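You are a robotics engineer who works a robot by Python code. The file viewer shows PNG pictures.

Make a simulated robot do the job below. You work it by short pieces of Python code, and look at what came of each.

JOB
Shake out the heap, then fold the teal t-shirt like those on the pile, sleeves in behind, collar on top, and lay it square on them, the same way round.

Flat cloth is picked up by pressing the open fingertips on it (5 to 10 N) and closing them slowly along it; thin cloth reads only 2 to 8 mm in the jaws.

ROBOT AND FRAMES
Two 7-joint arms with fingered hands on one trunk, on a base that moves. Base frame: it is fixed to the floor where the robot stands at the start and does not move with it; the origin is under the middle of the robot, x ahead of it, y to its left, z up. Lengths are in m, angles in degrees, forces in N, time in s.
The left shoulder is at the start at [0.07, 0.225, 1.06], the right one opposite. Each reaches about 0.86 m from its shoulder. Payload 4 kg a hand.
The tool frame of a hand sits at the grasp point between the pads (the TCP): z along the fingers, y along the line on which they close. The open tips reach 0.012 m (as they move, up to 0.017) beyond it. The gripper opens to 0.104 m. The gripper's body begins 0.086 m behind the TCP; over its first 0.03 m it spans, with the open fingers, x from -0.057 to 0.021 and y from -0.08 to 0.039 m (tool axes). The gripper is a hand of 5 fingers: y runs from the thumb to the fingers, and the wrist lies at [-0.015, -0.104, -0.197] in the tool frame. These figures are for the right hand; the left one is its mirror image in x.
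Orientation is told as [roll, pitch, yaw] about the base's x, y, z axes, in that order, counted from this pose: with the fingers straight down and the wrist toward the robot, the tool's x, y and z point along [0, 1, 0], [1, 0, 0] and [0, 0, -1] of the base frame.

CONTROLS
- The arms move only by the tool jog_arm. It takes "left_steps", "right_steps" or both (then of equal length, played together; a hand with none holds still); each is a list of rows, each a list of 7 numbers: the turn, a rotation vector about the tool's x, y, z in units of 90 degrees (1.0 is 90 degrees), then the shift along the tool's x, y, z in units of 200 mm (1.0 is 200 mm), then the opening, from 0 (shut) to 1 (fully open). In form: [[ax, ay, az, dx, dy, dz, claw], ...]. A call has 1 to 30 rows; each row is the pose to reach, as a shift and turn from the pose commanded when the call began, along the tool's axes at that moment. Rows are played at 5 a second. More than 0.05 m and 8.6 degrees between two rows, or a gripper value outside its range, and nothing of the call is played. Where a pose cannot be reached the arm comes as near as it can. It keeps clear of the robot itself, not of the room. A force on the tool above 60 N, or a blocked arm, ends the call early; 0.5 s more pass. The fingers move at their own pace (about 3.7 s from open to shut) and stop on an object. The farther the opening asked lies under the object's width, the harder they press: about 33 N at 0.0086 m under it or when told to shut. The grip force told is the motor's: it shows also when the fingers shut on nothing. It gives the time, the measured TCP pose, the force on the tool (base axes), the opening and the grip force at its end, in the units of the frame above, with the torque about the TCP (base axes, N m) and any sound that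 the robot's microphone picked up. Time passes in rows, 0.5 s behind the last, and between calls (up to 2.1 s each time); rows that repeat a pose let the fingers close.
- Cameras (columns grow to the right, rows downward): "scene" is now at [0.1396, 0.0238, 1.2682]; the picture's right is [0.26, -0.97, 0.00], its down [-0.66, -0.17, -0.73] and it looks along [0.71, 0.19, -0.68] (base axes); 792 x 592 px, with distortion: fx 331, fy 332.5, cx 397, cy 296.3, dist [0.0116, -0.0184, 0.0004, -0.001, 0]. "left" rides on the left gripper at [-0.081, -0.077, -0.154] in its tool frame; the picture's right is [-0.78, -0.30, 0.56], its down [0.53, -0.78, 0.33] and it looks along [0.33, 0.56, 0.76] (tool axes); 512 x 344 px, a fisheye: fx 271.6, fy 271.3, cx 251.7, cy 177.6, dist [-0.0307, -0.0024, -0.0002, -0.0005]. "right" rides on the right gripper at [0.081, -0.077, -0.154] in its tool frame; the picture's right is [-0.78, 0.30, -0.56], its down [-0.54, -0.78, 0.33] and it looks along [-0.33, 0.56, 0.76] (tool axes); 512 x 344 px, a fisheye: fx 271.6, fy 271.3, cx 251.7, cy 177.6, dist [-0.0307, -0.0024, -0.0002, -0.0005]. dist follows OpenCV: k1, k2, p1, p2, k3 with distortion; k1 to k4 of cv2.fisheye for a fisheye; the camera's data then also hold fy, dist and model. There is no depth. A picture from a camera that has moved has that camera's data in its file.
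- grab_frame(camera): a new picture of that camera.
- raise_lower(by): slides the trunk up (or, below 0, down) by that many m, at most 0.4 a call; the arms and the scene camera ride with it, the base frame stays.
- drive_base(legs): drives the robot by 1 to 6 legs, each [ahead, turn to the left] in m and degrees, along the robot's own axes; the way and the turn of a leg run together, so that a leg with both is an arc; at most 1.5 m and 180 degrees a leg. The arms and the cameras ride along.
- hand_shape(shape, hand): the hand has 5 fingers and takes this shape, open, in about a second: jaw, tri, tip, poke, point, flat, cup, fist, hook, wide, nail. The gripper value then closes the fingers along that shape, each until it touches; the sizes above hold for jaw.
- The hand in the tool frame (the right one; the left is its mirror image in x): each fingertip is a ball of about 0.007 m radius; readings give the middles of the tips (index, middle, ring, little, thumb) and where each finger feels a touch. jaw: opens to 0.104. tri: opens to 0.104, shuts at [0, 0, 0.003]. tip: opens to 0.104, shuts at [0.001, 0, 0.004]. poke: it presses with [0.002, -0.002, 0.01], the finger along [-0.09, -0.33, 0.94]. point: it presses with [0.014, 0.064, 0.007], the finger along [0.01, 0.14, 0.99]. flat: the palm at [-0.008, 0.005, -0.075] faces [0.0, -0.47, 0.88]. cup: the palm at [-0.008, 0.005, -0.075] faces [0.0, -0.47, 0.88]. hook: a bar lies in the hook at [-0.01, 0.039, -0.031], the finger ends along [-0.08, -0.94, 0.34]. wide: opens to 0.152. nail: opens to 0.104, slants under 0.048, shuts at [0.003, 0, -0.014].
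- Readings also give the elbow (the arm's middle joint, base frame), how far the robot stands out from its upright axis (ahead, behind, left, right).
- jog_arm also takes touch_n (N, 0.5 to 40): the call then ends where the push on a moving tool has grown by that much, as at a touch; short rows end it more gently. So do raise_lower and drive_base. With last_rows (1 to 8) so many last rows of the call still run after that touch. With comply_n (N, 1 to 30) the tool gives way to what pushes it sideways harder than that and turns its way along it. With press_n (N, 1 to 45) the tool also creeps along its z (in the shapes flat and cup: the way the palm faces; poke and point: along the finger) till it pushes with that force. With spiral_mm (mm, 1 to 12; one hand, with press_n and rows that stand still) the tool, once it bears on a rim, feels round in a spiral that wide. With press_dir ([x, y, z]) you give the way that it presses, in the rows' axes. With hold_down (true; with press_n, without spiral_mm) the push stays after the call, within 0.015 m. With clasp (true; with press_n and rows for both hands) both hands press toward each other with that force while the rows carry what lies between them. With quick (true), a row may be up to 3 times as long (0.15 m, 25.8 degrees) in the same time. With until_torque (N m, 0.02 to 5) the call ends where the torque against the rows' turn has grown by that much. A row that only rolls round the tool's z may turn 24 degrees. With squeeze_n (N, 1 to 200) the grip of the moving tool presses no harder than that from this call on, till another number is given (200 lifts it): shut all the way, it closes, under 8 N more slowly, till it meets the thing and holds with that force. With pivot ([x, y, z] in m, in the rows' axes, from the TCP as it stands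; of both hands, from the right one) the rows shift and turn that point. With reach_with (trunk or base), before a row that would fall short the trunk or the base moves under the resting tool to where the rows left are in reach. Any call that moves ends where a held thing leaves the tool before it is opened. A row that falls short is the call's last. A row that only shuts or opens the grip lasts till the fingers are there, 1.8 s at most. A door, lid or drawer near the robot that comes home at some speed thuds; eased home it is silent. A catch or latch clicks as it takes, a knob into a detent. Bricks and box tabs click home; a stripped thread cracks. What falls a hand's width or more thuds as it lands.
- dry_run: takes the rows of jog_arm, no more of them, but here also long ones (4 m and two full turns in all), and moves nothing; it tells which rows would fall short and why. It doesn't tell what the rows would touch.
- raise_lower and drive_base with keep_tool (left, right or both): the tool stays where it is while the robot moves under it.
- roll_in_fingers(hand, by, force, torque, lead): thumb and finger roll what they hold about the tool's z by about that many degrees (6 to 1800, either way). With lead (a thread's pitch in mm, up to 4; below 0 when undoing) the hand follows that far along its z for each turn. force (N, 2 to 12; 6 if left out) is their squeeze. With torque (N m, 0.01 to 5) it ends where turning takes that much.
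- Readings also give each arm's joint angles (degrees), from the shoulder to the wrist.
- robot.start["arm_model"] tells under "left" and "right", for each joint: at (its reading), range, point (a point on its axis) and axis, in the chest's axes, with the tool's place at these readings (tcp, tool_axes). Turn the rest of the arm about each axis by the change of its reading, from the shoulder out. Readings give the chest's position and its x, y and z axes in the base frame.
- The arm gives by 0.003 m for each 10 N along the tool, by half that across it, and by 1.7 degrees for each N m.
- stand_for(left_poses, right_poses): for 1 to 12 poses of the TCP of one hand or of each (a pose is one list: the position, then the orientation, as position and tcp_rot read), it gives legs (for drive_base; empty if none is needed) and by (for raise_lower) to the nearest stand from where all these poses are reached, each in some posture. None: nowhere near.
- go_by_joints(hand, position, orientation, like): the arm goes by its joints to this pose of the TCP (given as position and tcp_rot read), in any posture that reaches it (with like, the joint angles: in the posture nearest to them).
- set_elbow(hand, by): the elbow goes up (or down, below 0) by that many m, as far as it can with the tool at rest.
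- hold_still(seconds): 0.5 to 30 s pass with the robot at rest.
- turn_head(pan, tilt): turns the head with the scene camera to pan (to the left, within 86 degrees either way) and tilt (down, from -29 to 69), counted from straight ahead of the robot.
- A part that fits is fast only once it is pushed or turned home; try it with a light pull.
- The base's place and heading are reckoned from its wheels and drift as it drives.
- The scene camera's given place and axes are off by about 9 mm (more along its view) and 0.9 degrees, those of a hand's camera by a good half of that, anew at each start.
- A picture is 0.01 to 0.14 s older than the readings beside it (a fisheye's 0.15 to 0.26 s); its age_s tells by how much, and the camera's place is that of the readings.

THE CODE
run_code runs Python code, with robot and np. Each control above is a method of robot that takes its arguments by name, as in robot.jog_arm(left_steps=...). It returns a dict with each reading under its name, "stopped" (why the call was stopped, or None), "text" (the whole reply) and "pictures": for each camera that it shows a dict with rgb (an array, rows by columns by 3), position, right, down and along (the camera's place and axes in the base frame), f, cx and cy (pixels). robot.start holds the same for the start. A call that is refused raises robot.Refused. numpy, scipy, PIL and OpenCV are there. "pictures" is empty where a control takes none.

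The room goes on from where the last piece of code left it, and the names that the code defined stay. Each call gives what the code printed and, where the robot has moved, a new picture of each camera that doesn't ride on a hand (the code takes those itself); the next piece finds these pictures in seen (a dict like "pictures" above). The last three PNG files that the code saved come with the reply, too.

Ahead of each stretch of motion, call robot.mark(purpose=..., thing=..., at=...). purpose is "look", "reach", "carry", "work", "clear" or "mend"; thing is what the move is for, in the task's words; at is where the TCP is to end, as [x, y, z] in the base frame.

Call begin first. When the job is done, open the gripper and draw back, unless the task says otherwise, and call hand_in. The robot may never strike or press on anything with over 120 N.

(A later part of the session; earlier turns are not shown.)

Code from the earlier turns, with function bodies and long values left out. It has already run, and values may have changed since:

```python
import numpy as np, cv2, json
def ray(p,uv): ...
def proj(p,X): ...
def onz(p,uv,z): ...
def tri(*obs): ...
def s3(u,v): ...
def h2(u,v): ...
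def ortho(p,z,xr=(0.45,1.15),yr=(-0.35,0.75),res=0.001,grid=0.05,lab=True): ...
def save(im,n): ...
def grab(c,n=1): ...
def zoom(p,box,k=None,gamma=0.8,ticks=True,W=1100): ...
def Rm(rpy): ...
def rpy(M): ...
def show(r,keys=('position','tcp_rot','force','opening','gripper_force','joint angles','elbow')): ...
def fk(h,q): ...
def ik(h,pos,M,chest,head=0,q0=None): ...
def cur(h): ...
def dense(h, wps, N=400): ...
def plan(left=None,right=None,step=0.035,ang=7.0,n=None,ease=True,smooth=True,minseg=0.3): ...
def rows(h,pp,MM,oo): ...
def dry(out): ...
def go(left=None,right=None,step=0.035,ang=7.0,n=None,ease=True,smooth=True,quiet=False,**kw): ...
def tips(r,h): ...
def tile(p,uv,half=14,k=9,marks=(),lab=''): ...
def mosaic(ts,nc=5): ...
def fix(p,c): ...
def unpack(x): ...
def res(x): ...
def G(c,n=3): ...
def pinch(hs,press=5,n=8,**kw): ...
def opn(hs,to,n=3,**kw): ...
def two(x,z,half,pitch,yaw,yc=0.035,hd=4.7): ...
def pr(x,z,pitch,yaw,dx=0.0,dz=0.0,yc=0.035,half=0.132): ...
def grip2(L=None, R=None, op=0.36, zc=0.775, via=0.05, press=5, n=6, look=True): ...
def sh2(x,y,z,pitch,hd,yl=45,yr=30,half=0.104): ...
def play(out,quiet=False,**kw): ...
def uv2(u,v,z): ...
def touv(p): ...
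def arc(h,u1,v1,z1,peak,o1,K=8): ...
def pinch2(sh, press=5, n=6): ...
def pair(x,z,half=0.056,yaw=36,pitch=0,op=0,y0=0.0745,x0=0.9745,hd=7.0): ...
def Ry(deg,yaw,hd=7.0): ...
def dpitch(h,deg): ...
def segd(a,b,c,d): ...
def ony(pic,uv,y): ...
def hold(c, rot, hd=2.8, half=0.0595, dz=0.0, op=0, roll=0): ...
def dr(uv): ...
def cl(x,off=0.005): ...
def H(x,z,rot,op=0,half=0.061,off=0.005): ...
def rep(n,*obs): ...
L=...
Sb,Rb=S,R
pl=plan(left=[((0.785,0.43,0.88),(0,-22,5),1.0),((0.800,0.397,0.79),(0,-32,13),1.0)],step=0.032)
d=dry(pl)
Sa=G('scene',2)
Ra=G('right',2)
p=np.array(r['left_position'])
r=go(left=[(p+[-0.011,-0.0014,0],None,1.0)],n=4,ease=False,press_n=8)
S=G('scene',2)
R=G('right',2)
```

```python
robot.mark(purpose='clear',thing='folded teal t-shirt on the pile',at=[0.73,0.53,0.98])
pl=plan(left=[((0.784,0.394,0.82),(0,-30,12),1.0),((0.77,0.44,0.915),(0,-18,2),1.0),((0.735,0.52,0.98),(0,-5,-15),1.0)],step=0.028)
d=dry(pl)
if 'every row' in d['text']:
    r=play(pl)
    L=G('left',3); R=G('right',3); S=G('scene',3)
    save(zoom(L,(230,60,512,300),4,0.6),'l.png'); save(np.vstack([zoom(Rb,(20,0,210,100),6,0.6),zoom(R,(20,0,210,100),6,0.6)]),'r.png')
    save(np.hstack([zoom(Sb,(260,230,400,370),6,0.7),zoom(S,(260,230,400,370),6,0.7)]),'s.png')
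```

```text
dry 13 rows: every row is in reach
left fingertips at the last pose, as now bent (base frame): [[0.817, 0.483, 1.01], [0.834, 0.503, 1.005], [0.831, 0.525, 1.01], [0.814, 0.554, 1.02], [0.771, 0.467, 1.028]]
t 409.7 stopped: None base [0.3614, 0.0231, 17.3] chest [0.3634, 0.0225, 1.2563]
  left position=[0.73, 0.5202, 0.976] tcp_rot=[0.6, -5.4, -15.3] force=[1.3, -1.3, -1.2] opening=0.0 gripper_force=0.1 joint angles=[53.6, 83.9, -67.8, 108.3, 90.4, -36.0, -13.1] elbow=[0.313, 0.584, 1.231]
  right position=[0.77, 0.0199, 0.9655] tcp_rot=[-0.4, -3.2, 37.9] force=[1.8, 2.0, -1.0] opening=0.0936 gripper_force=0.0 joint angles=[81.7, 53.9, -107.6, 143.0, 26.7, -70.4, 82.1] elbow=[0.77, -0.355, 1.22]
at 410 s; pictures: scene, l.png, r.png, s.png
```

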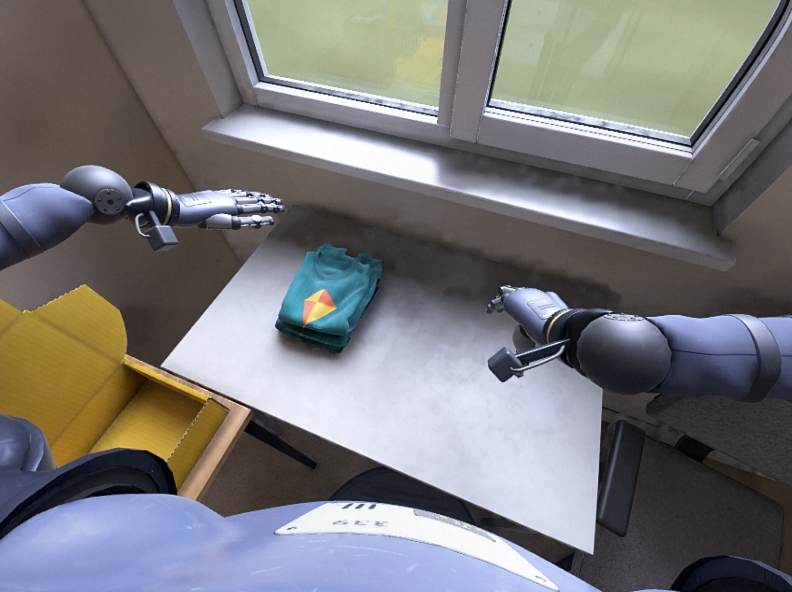

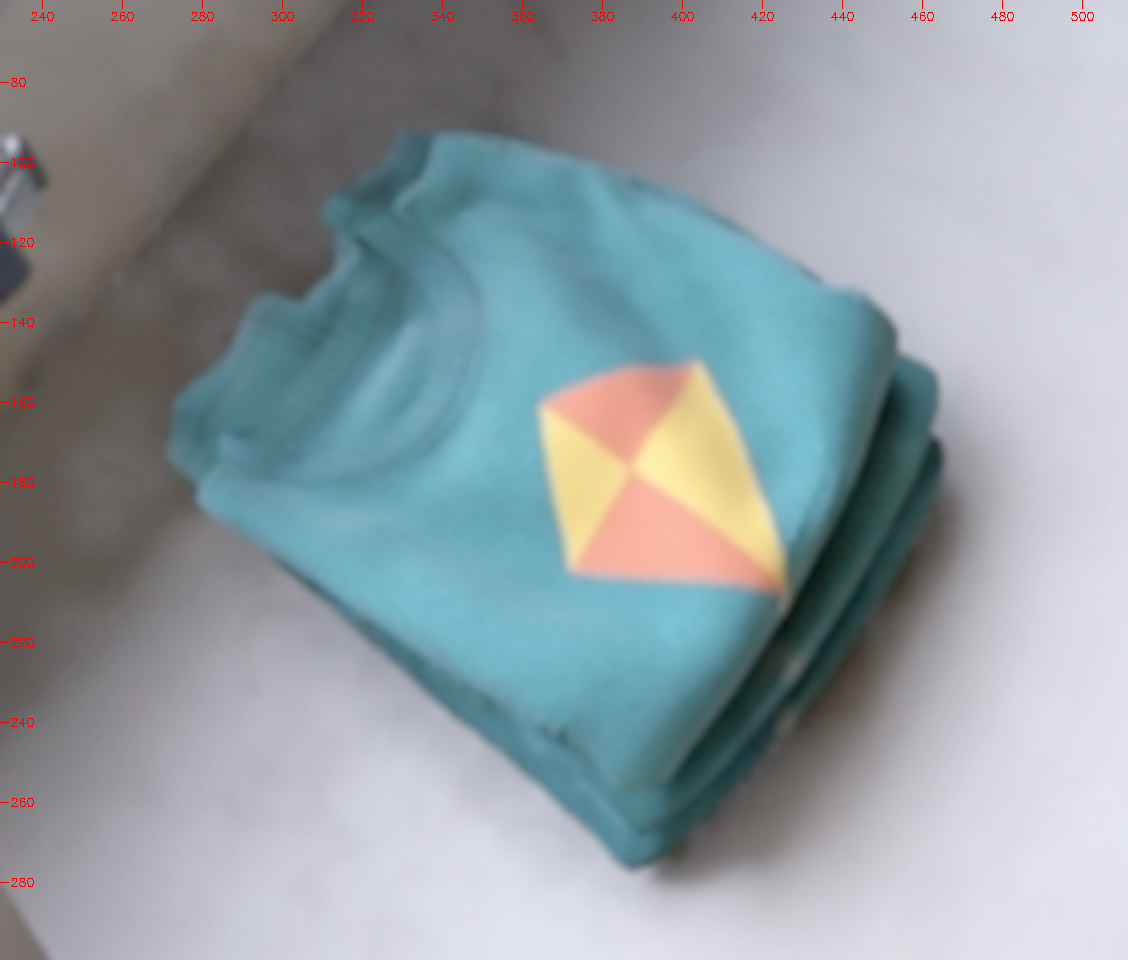

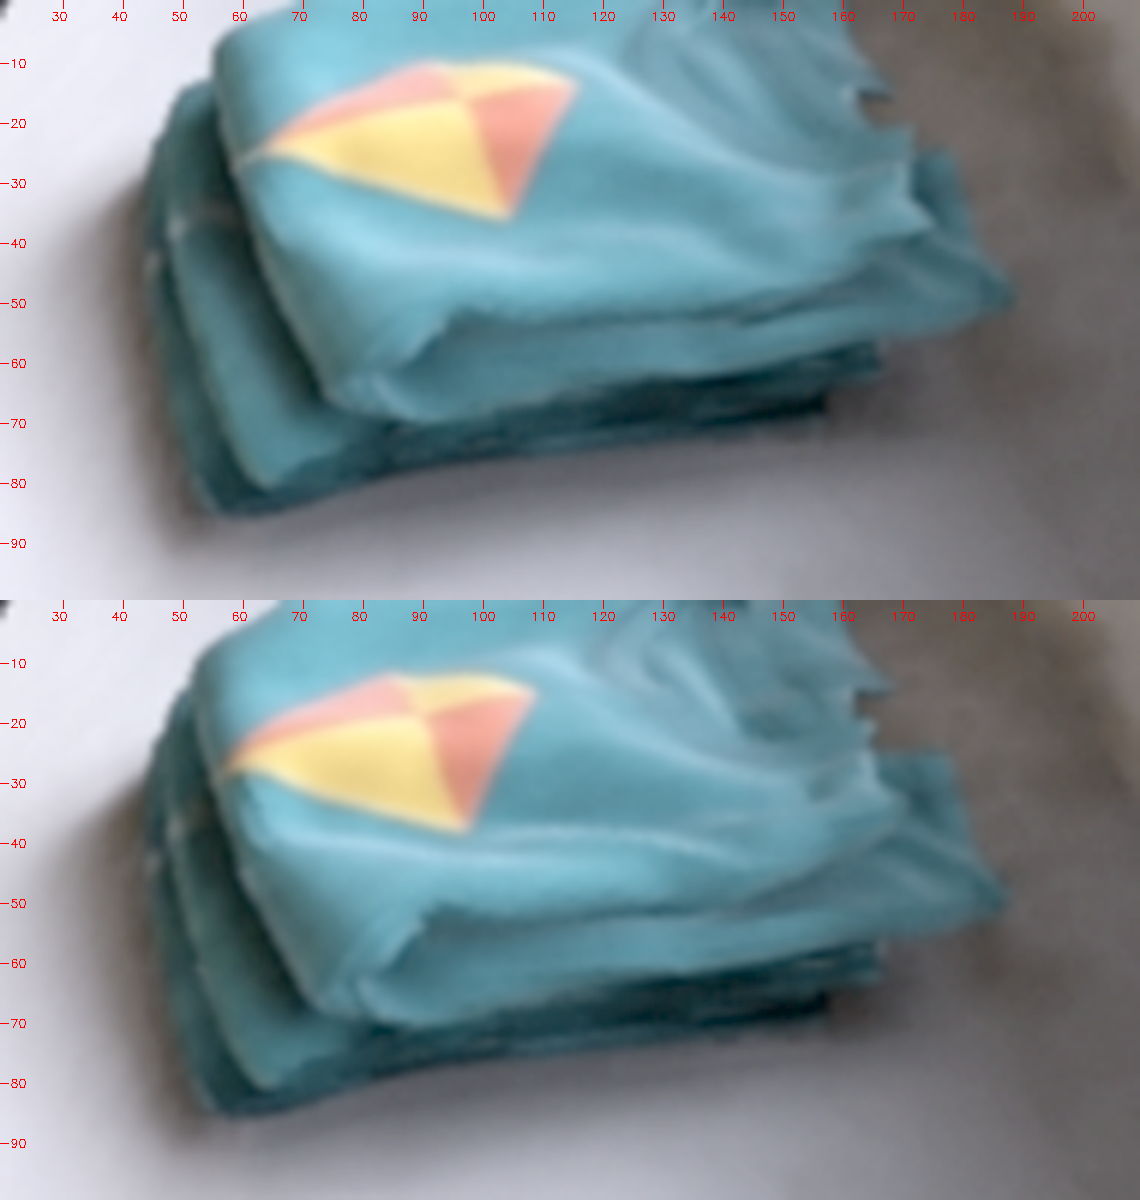

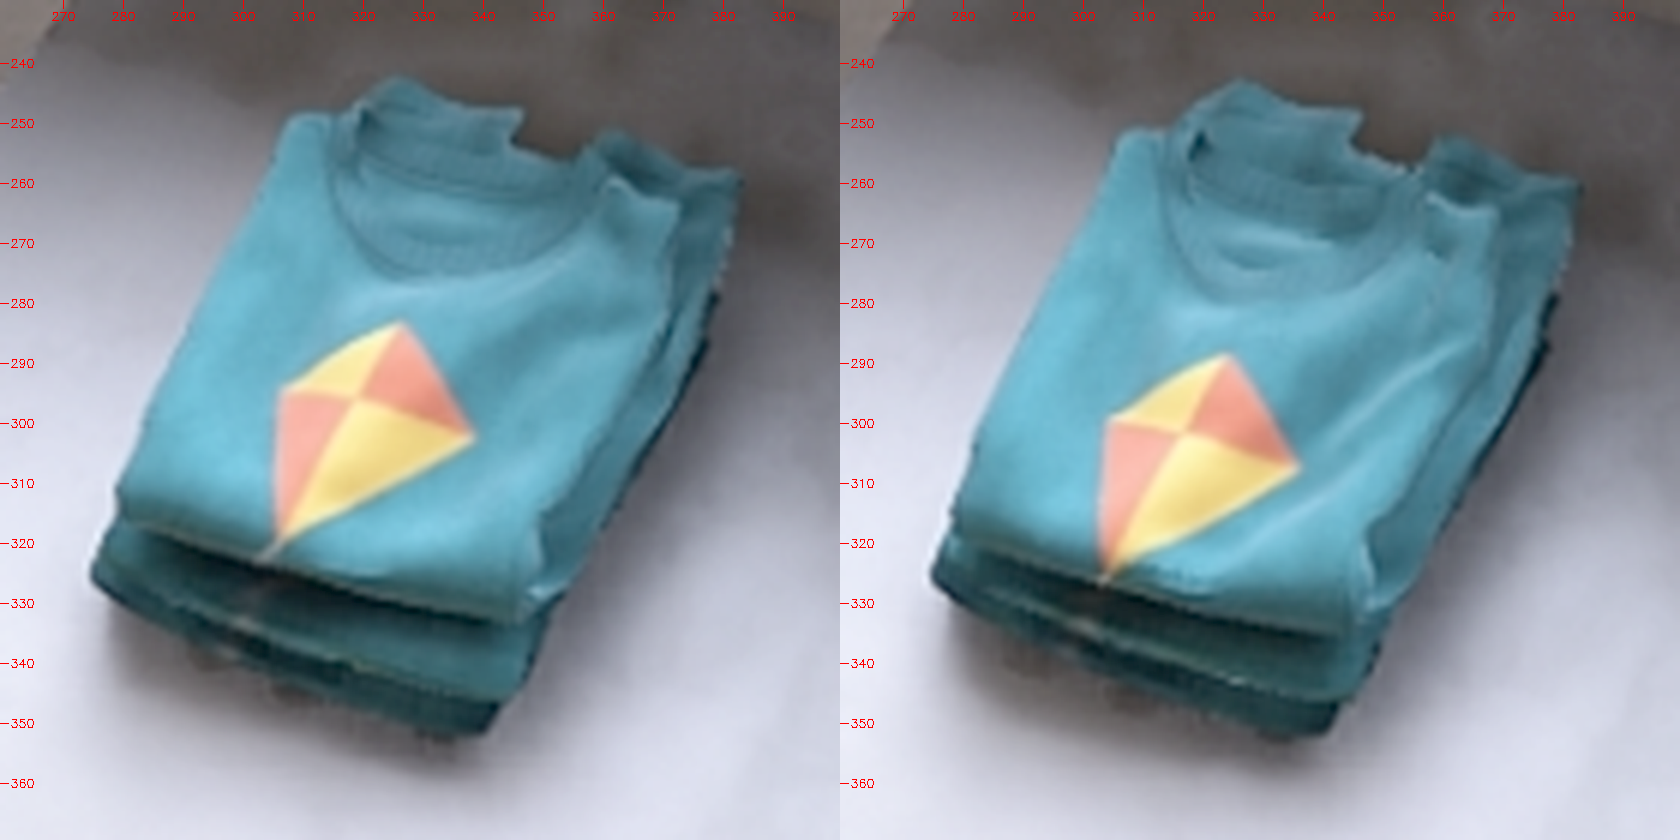

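```python
rep('kite top',(L,(364,160.5)),(R,(109,15)),(S,(324,288.5)))
rep('kite mid',(L,(387.5,176.5)),(R,(90.5,18.7)),(S,(317,301.7)))
rep('kite r',(L,(404.5,149.5)),(R,(97.5,38)),(S,(336.5,307.5)))
rep('kite tip',(L,(425.5,209)),(R,(56.5,28)),(S,(303.5,326)))
rep('hem R',(R,(187.5,50)),(S,(383,259.5)))
rep('hem L in',(L,(293.5,134)),(R,(167.5,14.5)),(S,(346.3,247.7)))
rep('shoulder R',(L,(339,93)),(R,(169,32.5)),(S,(369,264.5)))
rep('shoulder L',(L,(278.5,183)),(S,(306.5,251.5)))
rep('fold R',(L,(453,142)),(R,(73,68)),(S,(344.5,334.5)))
rep('fold L',(L,(389,256)),(S,(278.5,317)))
rep('pile near R',(L,(463.5,154)),(R,(64,81)),(S,(343.5,346)))
S2=G('scene',4)
print('change',np.abs(S2['rgb'][230:360,270:390].astype(float)-S['rgb'][230:360,270:390].astype(float)).mean())
save(zoom(S2,(0,100,792,592),2,0.8),'s.png')
```

```text
kite top     [0.788 0.408 0.833] u,v 0.096 0.004 err [0.0008 0.0003 0.0006]
kite mid     [0.753 0.404 0.829] u,v 0.061 0.004 err [0.0021 0.0014 0.0007]
kite r       [0.763 0.362 0.82 ] u,v 0.066 -0.039 err [0.002  0.0007 0.0013]
kite tip     [0.694 0.402 0.819] u,v 0.002 0.009 err [0.0016 0.0011 0.0007]
hem R        [0.942 0.342 0.803] u,v 0.241 -0.081 err [0.0014 0.0014]
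hem L in     [0.925 0.439 0.814] u,v 0.236 0.017 err [0.001  0.0016 0.0025]
shoulder R   [0.888 0.35  0.839] u,v 0.188 -0.066 err [0.0005 0.0017 0.002 ]
shoulder L   [0.859 0.505 0.836] u,v 0.179 0.091 err [0.0001 0.0001]
fold R       [0.718 0.312 0.812] u,v 0.015 -0.083 err [0.0008 0.0018 0.0022]
fold L       [0.689 0.467 0.812] u,v 0.006 0.074 err [0.0011 0.0011]
pile near R  [0.703 0.308 0.791] u,v -0.001 -0.085 err [0.0012 0.0021 0.0026]
change 0.6904273504273504
at 410 s; pictures: s.png
```

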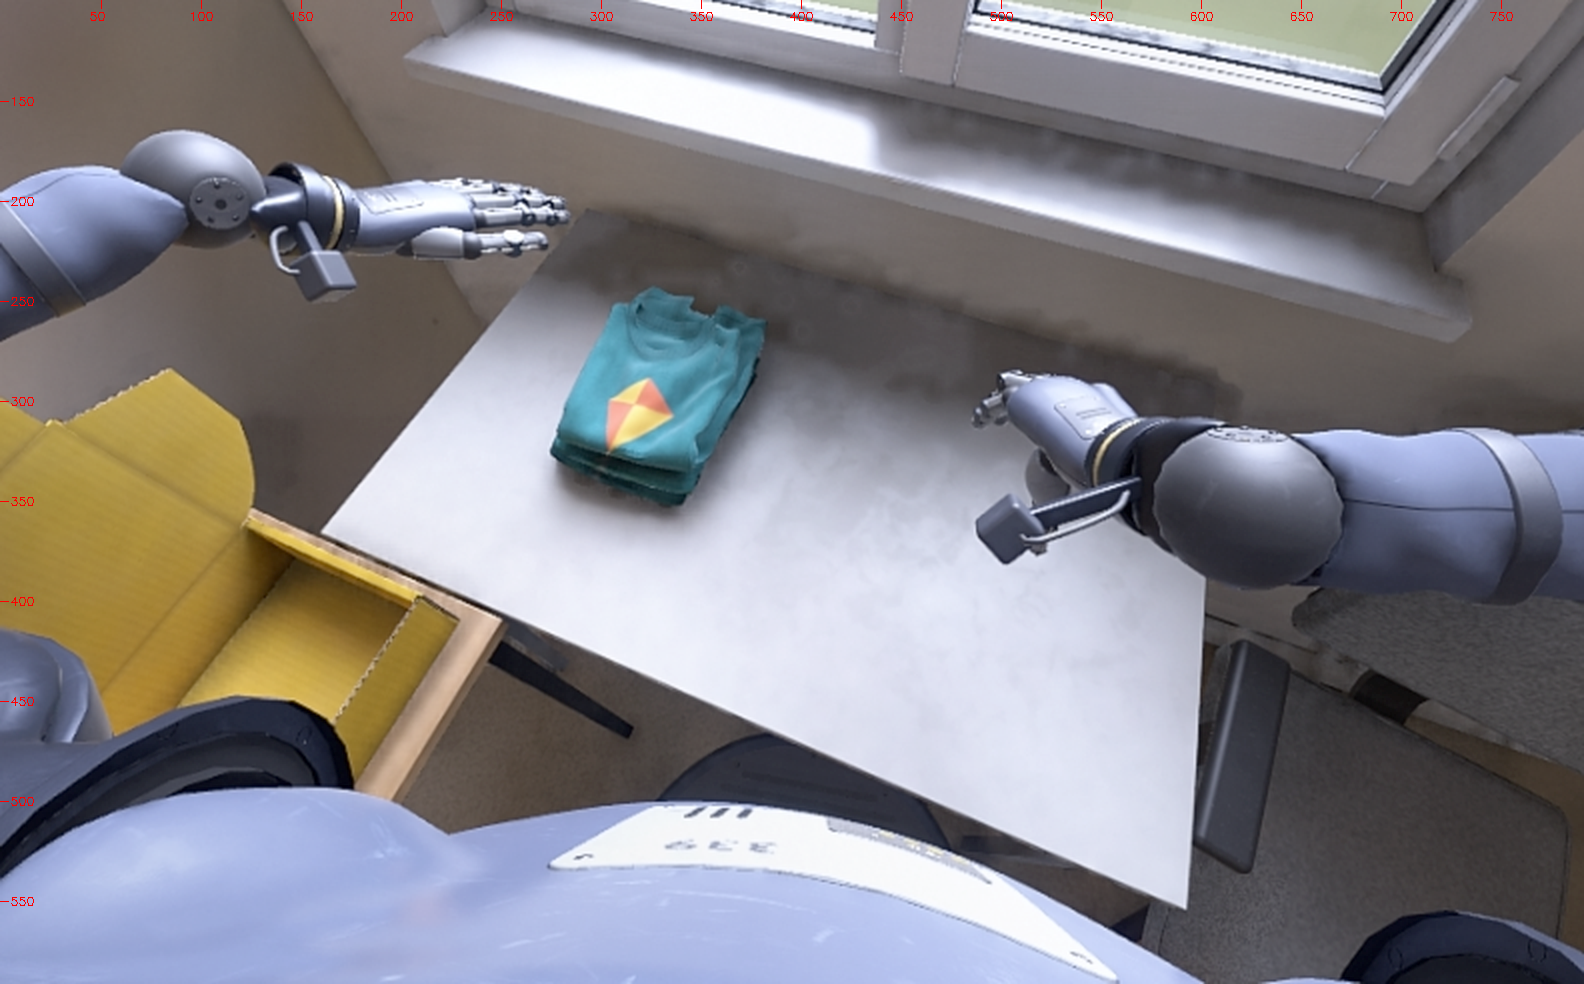

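```python
robot.mark(purpose='work',thing='smooth the folded teal t-shirt toward its collar',at=[0.875,0.421,0.754])
Sc,Rc=S,R
pl=plan(left=[((0.805,0.45,0.885),(0,-20,2),1.0),((0.847,0.418,0.79),(0,-30,8),1.0)],step=0.032)
d=dry(pl)
if 'every row' in d['text']:
    r=play(pl,quiet=True)
    r=go(left=[((0.847,0.418,0.750),None,1.0)],step=0.008,ease=False,touch_n=7,quiet=True); show(r)
    p=np.array(r['left_position'])
    r=go(left=[(p+[0.025,0.002,0],None,1.0)],n=8,ease=False,press_n=6)
    S=G('scene',2); R=G('right',2)
    save(np.vstack([zoom(Rc,(20,0,210,100),6,0.6),zoom(R,(20,0,210,100),6,0.6)]),'r.png')
    save(np.hstack([zoom(Sc,(260,230,400,370),6,0.7),zoom(S,(260,230,400,370),6,0.7)]),'s.png')
```

```text
dry 10 rows: every row is in reach
left fingertips at the last pose, as now bent (base frame): [[0.919, 0.415, 0.86], [0.928, 0.44, 0.86], [0.915, 0.459, 0.86], [0.887, 0.478, 0.859], [0.878, 0.381, 0.859]]
t 415.1 stopped: stopped in row 6 (left hand): the force on the tool changed by as much as was asked; the commanded pose now lies on the row's line, as far along as the tool got base [0.3614, 0.0231, 17.3] chest [0.363, 0.0219, 1.256]
  left position=[0.8468, 0.4175, 0.7569] tcp_rot=[-0.3, -29.6, 7.9] force=[0.8, -1.0, 2.5] opening=0.0 gripper_force=0.0 joint angles=[10.1, 35.3, -38.6, 83.8, -32.7, -17.9, 75.1] elbow=[0.371, 0.449, 0.987]
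  right position=[0.7697, 0.0194, 0.9655] tcp_rot=[-0.4, -3.2, 37.9] force=[1.9, 1.9, -0.6] opening=0.0936 gripper_force=0.2 joint angles=[81.7, 53.9, -107.6, 143.1, 26.7, -70.4, 82.1] elbow=[0.77, -0.355, 1.22]
t 417.0 stopped: None base [0.3614, 0.0231, 17.3] chest [0.3624, 0.0217, 1.256]
  left position=[0.8706, 0.42, 0.7536] tcp_rot=[-0.4, -29.6, 7.9] force=[-4.9, -1.7, 4.4] opening=0.0 gripper_force=0.2 joint angles=[14.2, 32.9, -39.9, 78.4, -31.7, -16.3, 74.2] elbow=[0.395, 0.444, 0.985]
  right position=[0.7693, 0.0192, 0.9658] tcp_rot=[-0.4, -3.3, 37.9] force=[2.0, 2.2, -0.6] opening=0.0936 gripper_force=0.1 joint angles=[81.7, 53.9, -107.6, 143.1, 26.7, -70.4, 82.1] elbow=[0.77, -0.355, 1.22]
at 417 s; pictures: scene, r.png, s.png
```

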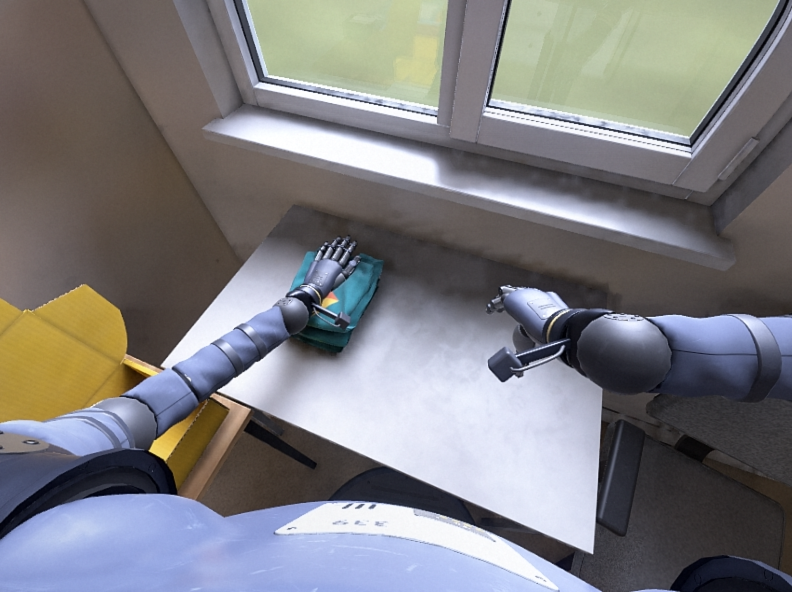

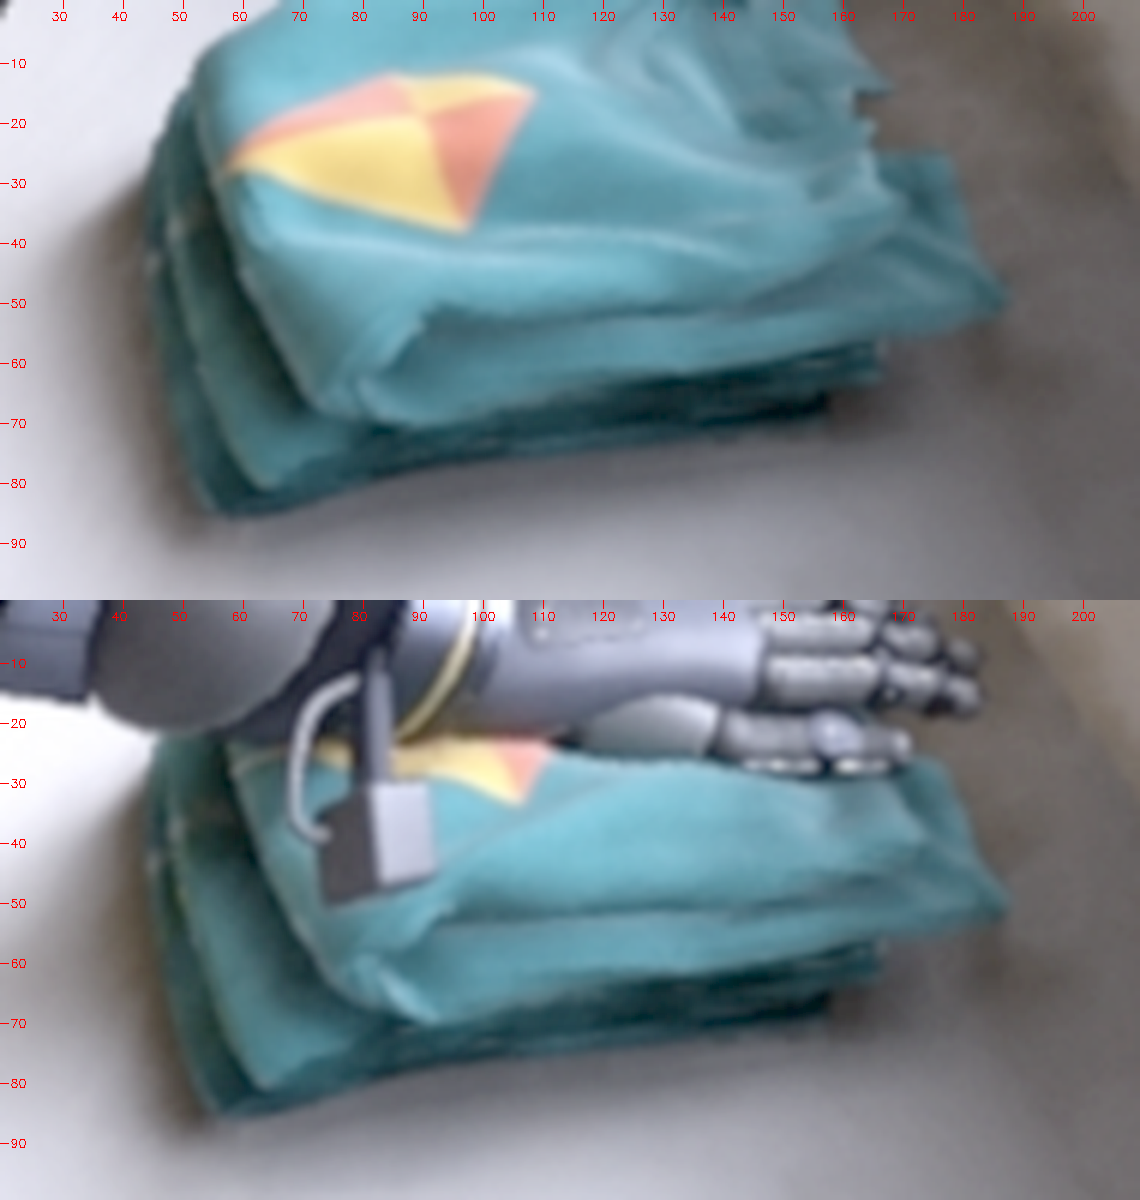

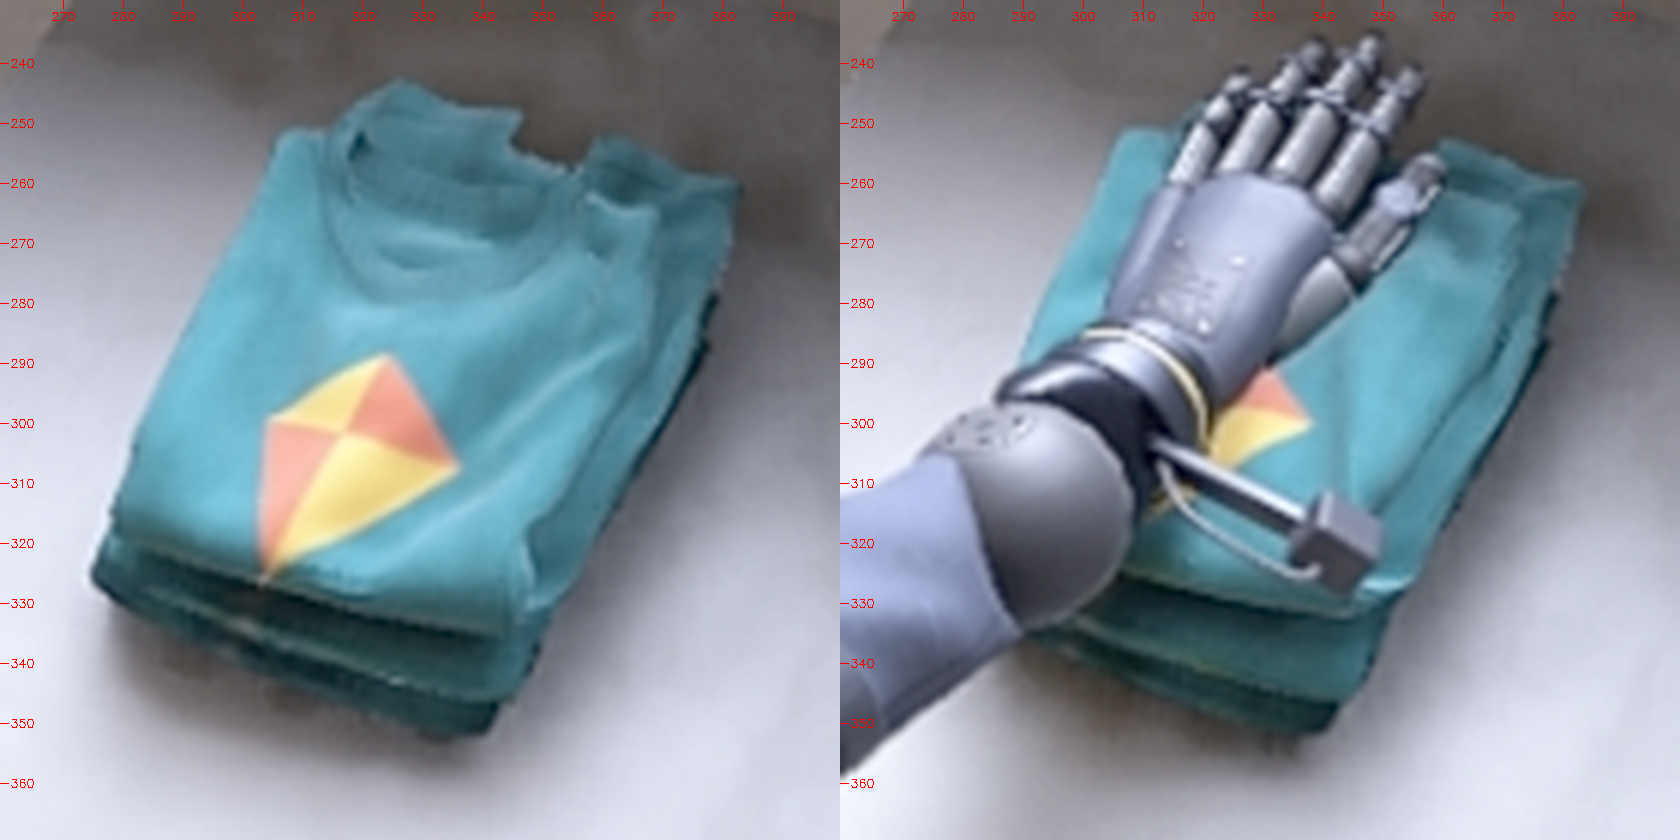

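```python
robot.mark(purpose='clear',thing='folded teal t-shirt on the pile',at=[0.72,0.53,0.99])
pl=plan(left=[((0.869,0.420,0.82),(0,-29,8),1.0),((0.82,0.46,0.92),(0,-18,0),1.0),((0.72,0.53,0.99),(0,-5,-18),1.0)],step=0.03)
d=dry(pl)
if 'every row' in d['text']:
    r=play(pl,quiet=True)
    r=robot.hand_shape(shape='jaw',hand='left'); show(r)
    L=G('left',3); R=G('right',3); S=G('scene',3)
    save(zoom(L,(230,40,512,300),4,0.6),'l.png'); save(zoom(R,(20,0,210,100),6,0.6),'r.png')
    save(np.hstack([zoom(Sb,(260,230,400,370),6,0.7),zoom(S,(260,230,400,370),6,0.7)]),'s.png')
```

```text
dry 14 rows: every row is in reach
left fingertips at the last pose, as now bent (base frame): [[0.804, 0.489, 1.02], [0.821, 0.508, 1.015], [0.819, 0.53, 1.019], [0.804, 0.559, 1.029], [0.759, 0.478, 1.038]]
t 422.1 stopped: None base [0.3614, 0.0231, 17.3] chest [0.3635, 0.0225, 1.2555]
  left position=[0.7193, 0.5286, 0.9861] tcp_rot=[0.1, -5.4, -17.5] force=[0.5, -1.3, -0.8] opening=0.1 gripper_force=0.0 joint angles=[58.7, 86.2, -72.0, 107.5, 98.5, -37.1, -21.4] elbow=[0.303, 0.583, 1.239]
  right position=[0.7701, 0.0199, 0.9654] tcp_rot=[-0.4, -3.2, 37.9] force=[2.1, 1.0, -0.5] opening=0.0936 gripper_force=0.0 joint angles=[81.8, 53.9, -107.6, 143.1, 26.8, -70.4, 82.1] elbow=[0.77, -0.355, 1.22]
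at 422 s; pictures: scene, l.png, r.png, s.png
```

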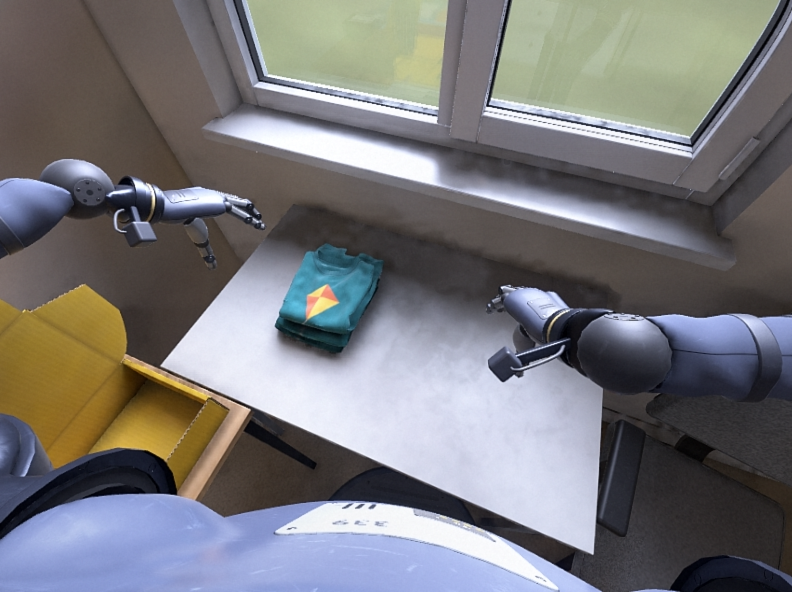

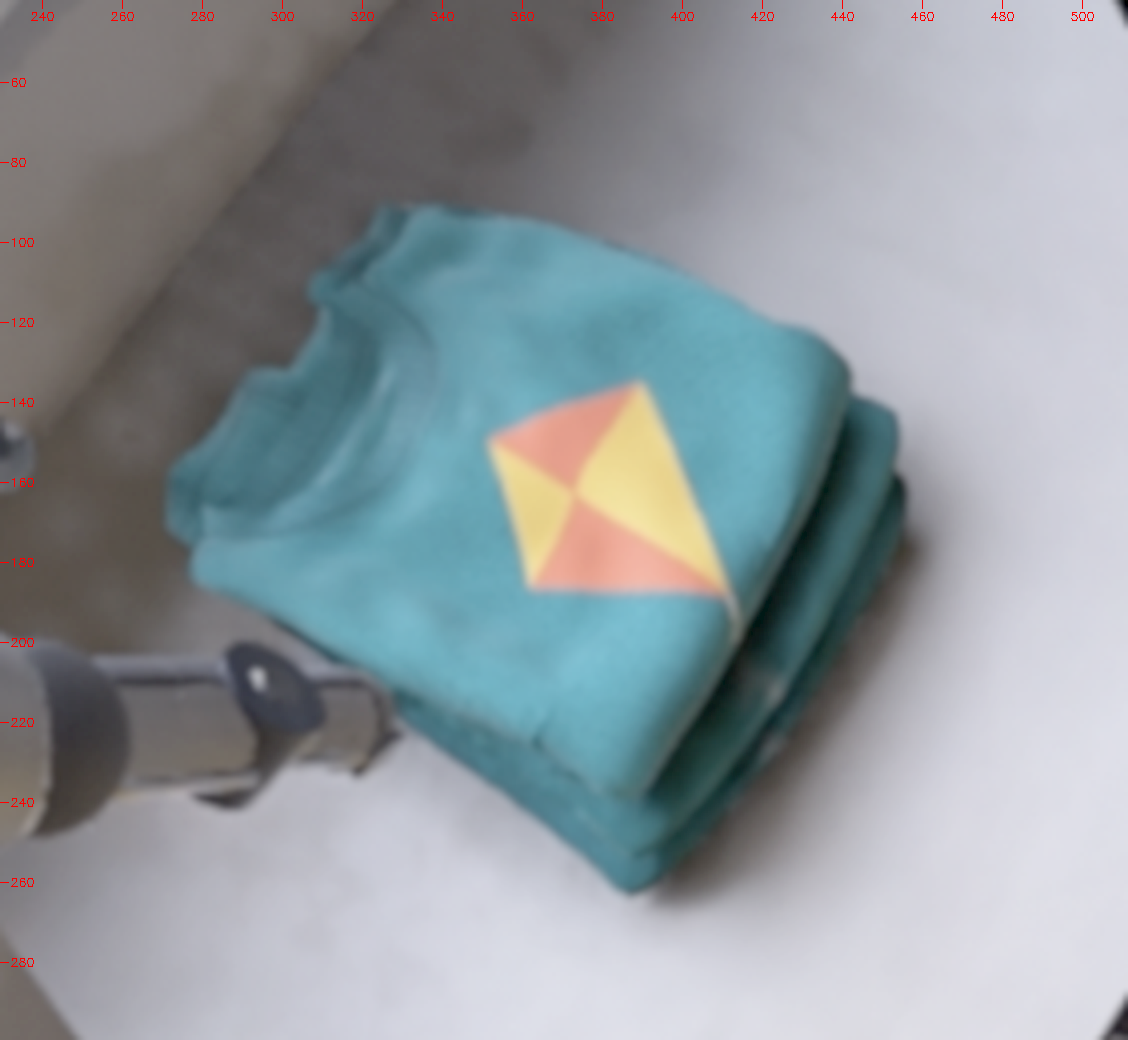

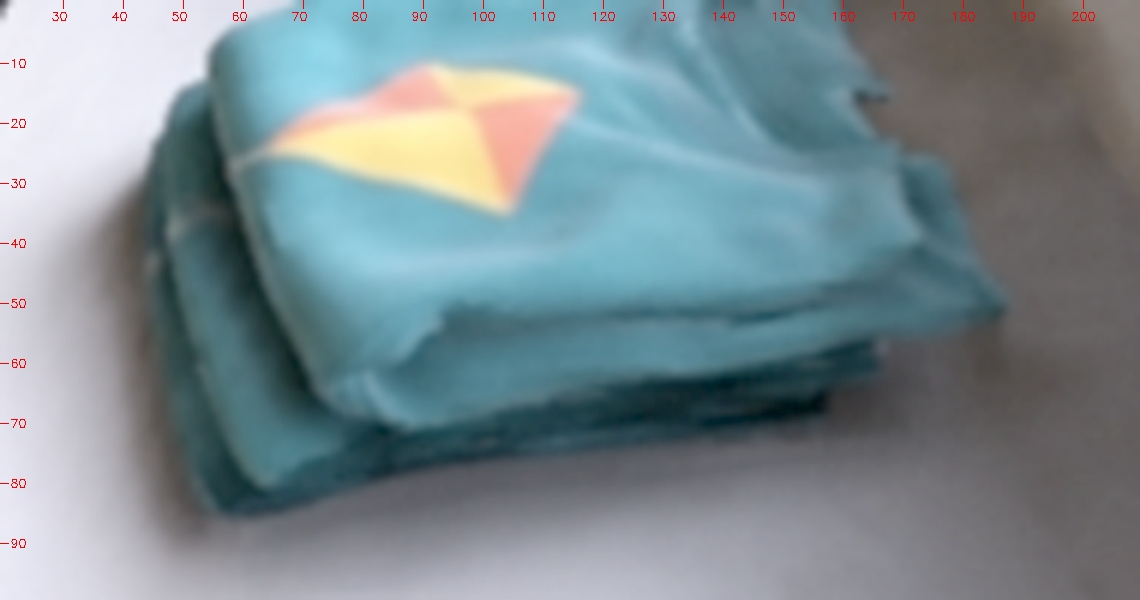

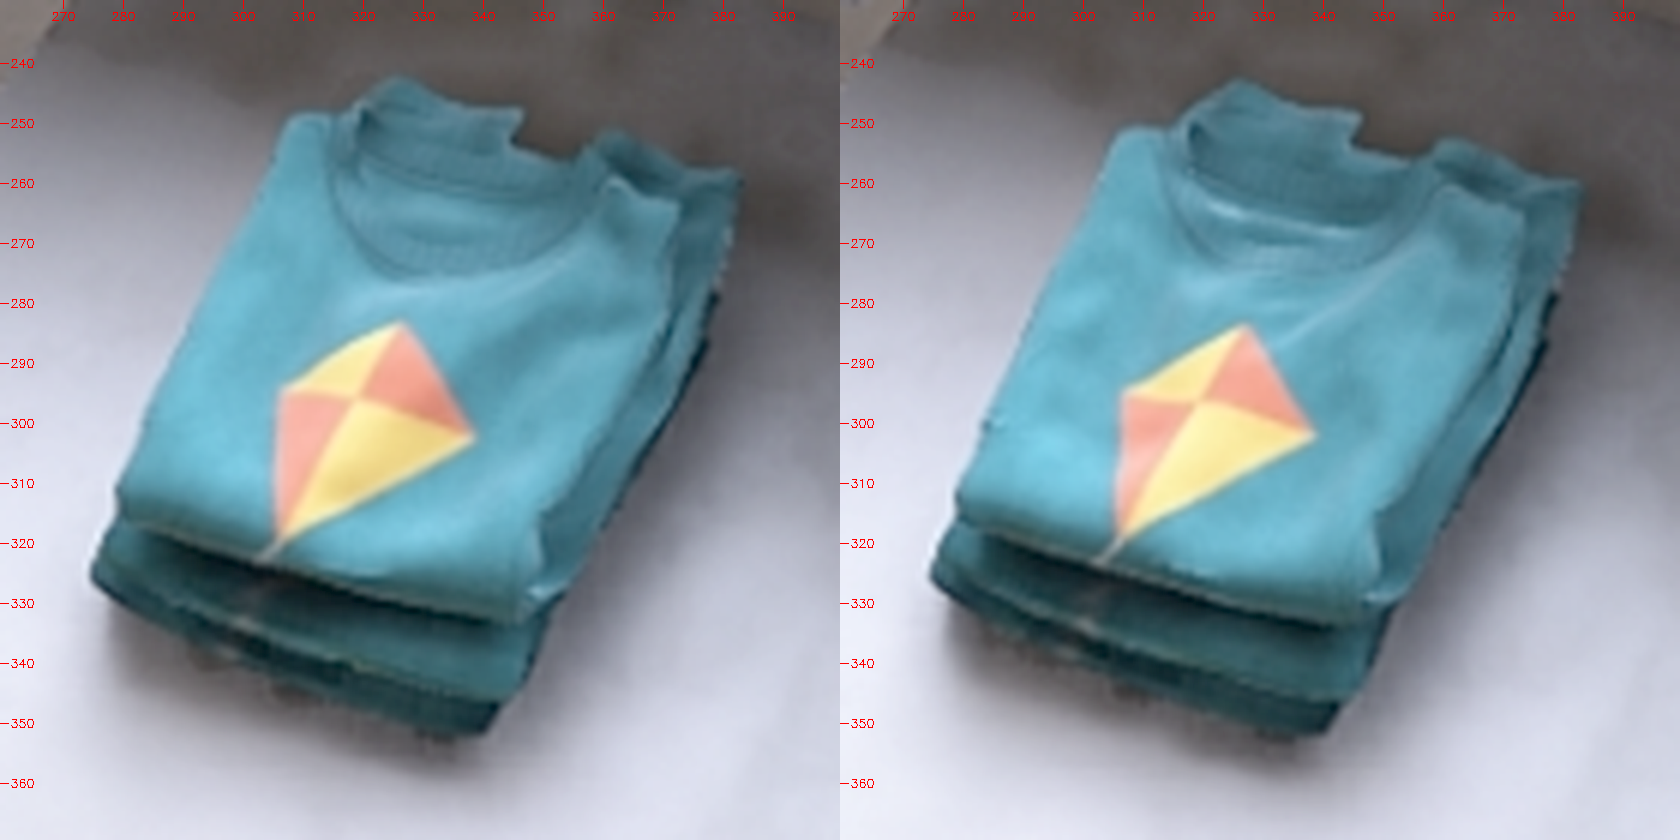

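```python
rep('kite top',(L,(351.5,149.5)),(R,(116.5,15.3)),(S,(327,283.7)))
rep('kite mid',(L,(373,162.5)),(R,(97.5,17.3)),(S,(319.5,296)))
rep('kite r',(L,(390,134.5)),(R,(104.5,35)),(S,(339,302)))
rep('kite tip',(L,(411,188.5)),(R,(62.5,25)),(S,(306,319.5)))
rep('hem R',(R,(187.5,51)),(S,(383.3,260)))
rep('hem L in',(L,(292,131.5)),(R,(167.3,15.5)),(S,(346.3,248.3)))
rep('shoulder R',(L,(334,91)),(R,(173,39)),(S,(373.5,264.5)))
rep('shoulder L',(L,(277,182)),(S,(306.5,251)))
rep('fold R',(L,(442,133)),(R,(77,68.5)),(S,(345.5,333.5)))
rep('fold L',(L,(388,238)),(S,(279,314.5)))
rep('pile near R',(L,(453.5,143)),(R,(64,81)),(S,(343.5,346)))
```

```text
kite top     [0.803 0.409 0.833] u,v 0.111 0.003 err [0.0008 0.0008 0.0006]
kite mid     [0.767 0.406 0.832] u,v 0.075 0.004 err [0.0002 0.0005 0.0006]
kite r       [0.775 0.36  0.828] u,v 0.077 -0.042 err [0.0005 0.001  0.0005]
kite tip     [0.707 0.401 0.825] u,v 0.015 0.007 err [0.0013 0.002  0.0007]
hem R        [0.942 0.342 0.801] u,v 0.241 -0.082 err [0.0011 0.0011]
hem L in     [0.924 0.436 0.816] u,v 0.234 0.014 err [0.0012 0.0023 0.0011]
shoulder R   [0.899 0.344 0.831] u,v 0.198 -0.074 err [0.0012 0.0023 0.0014]
shoulder L   [0.863 0.509 0.831] u,v 0.184 0.095 err [0.0002 0.0002]
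fold R       [0.723 0.311 0.811] u,v 0.02 -0.084 err [0.0012 0.0023 0.0029]
fold L       [0.692 0.462 0.824] u,v 0.007 0.069 err [0.0006 0.0006]
pile near R  [0.704 0.306 0.794] u,v -0.0 -0.087 err [0.0029 0.0023 0.0037]
at 422 s; pictures: none, as the robot has not moved
```

Request:
hand_in()

```text
Handed in.
```

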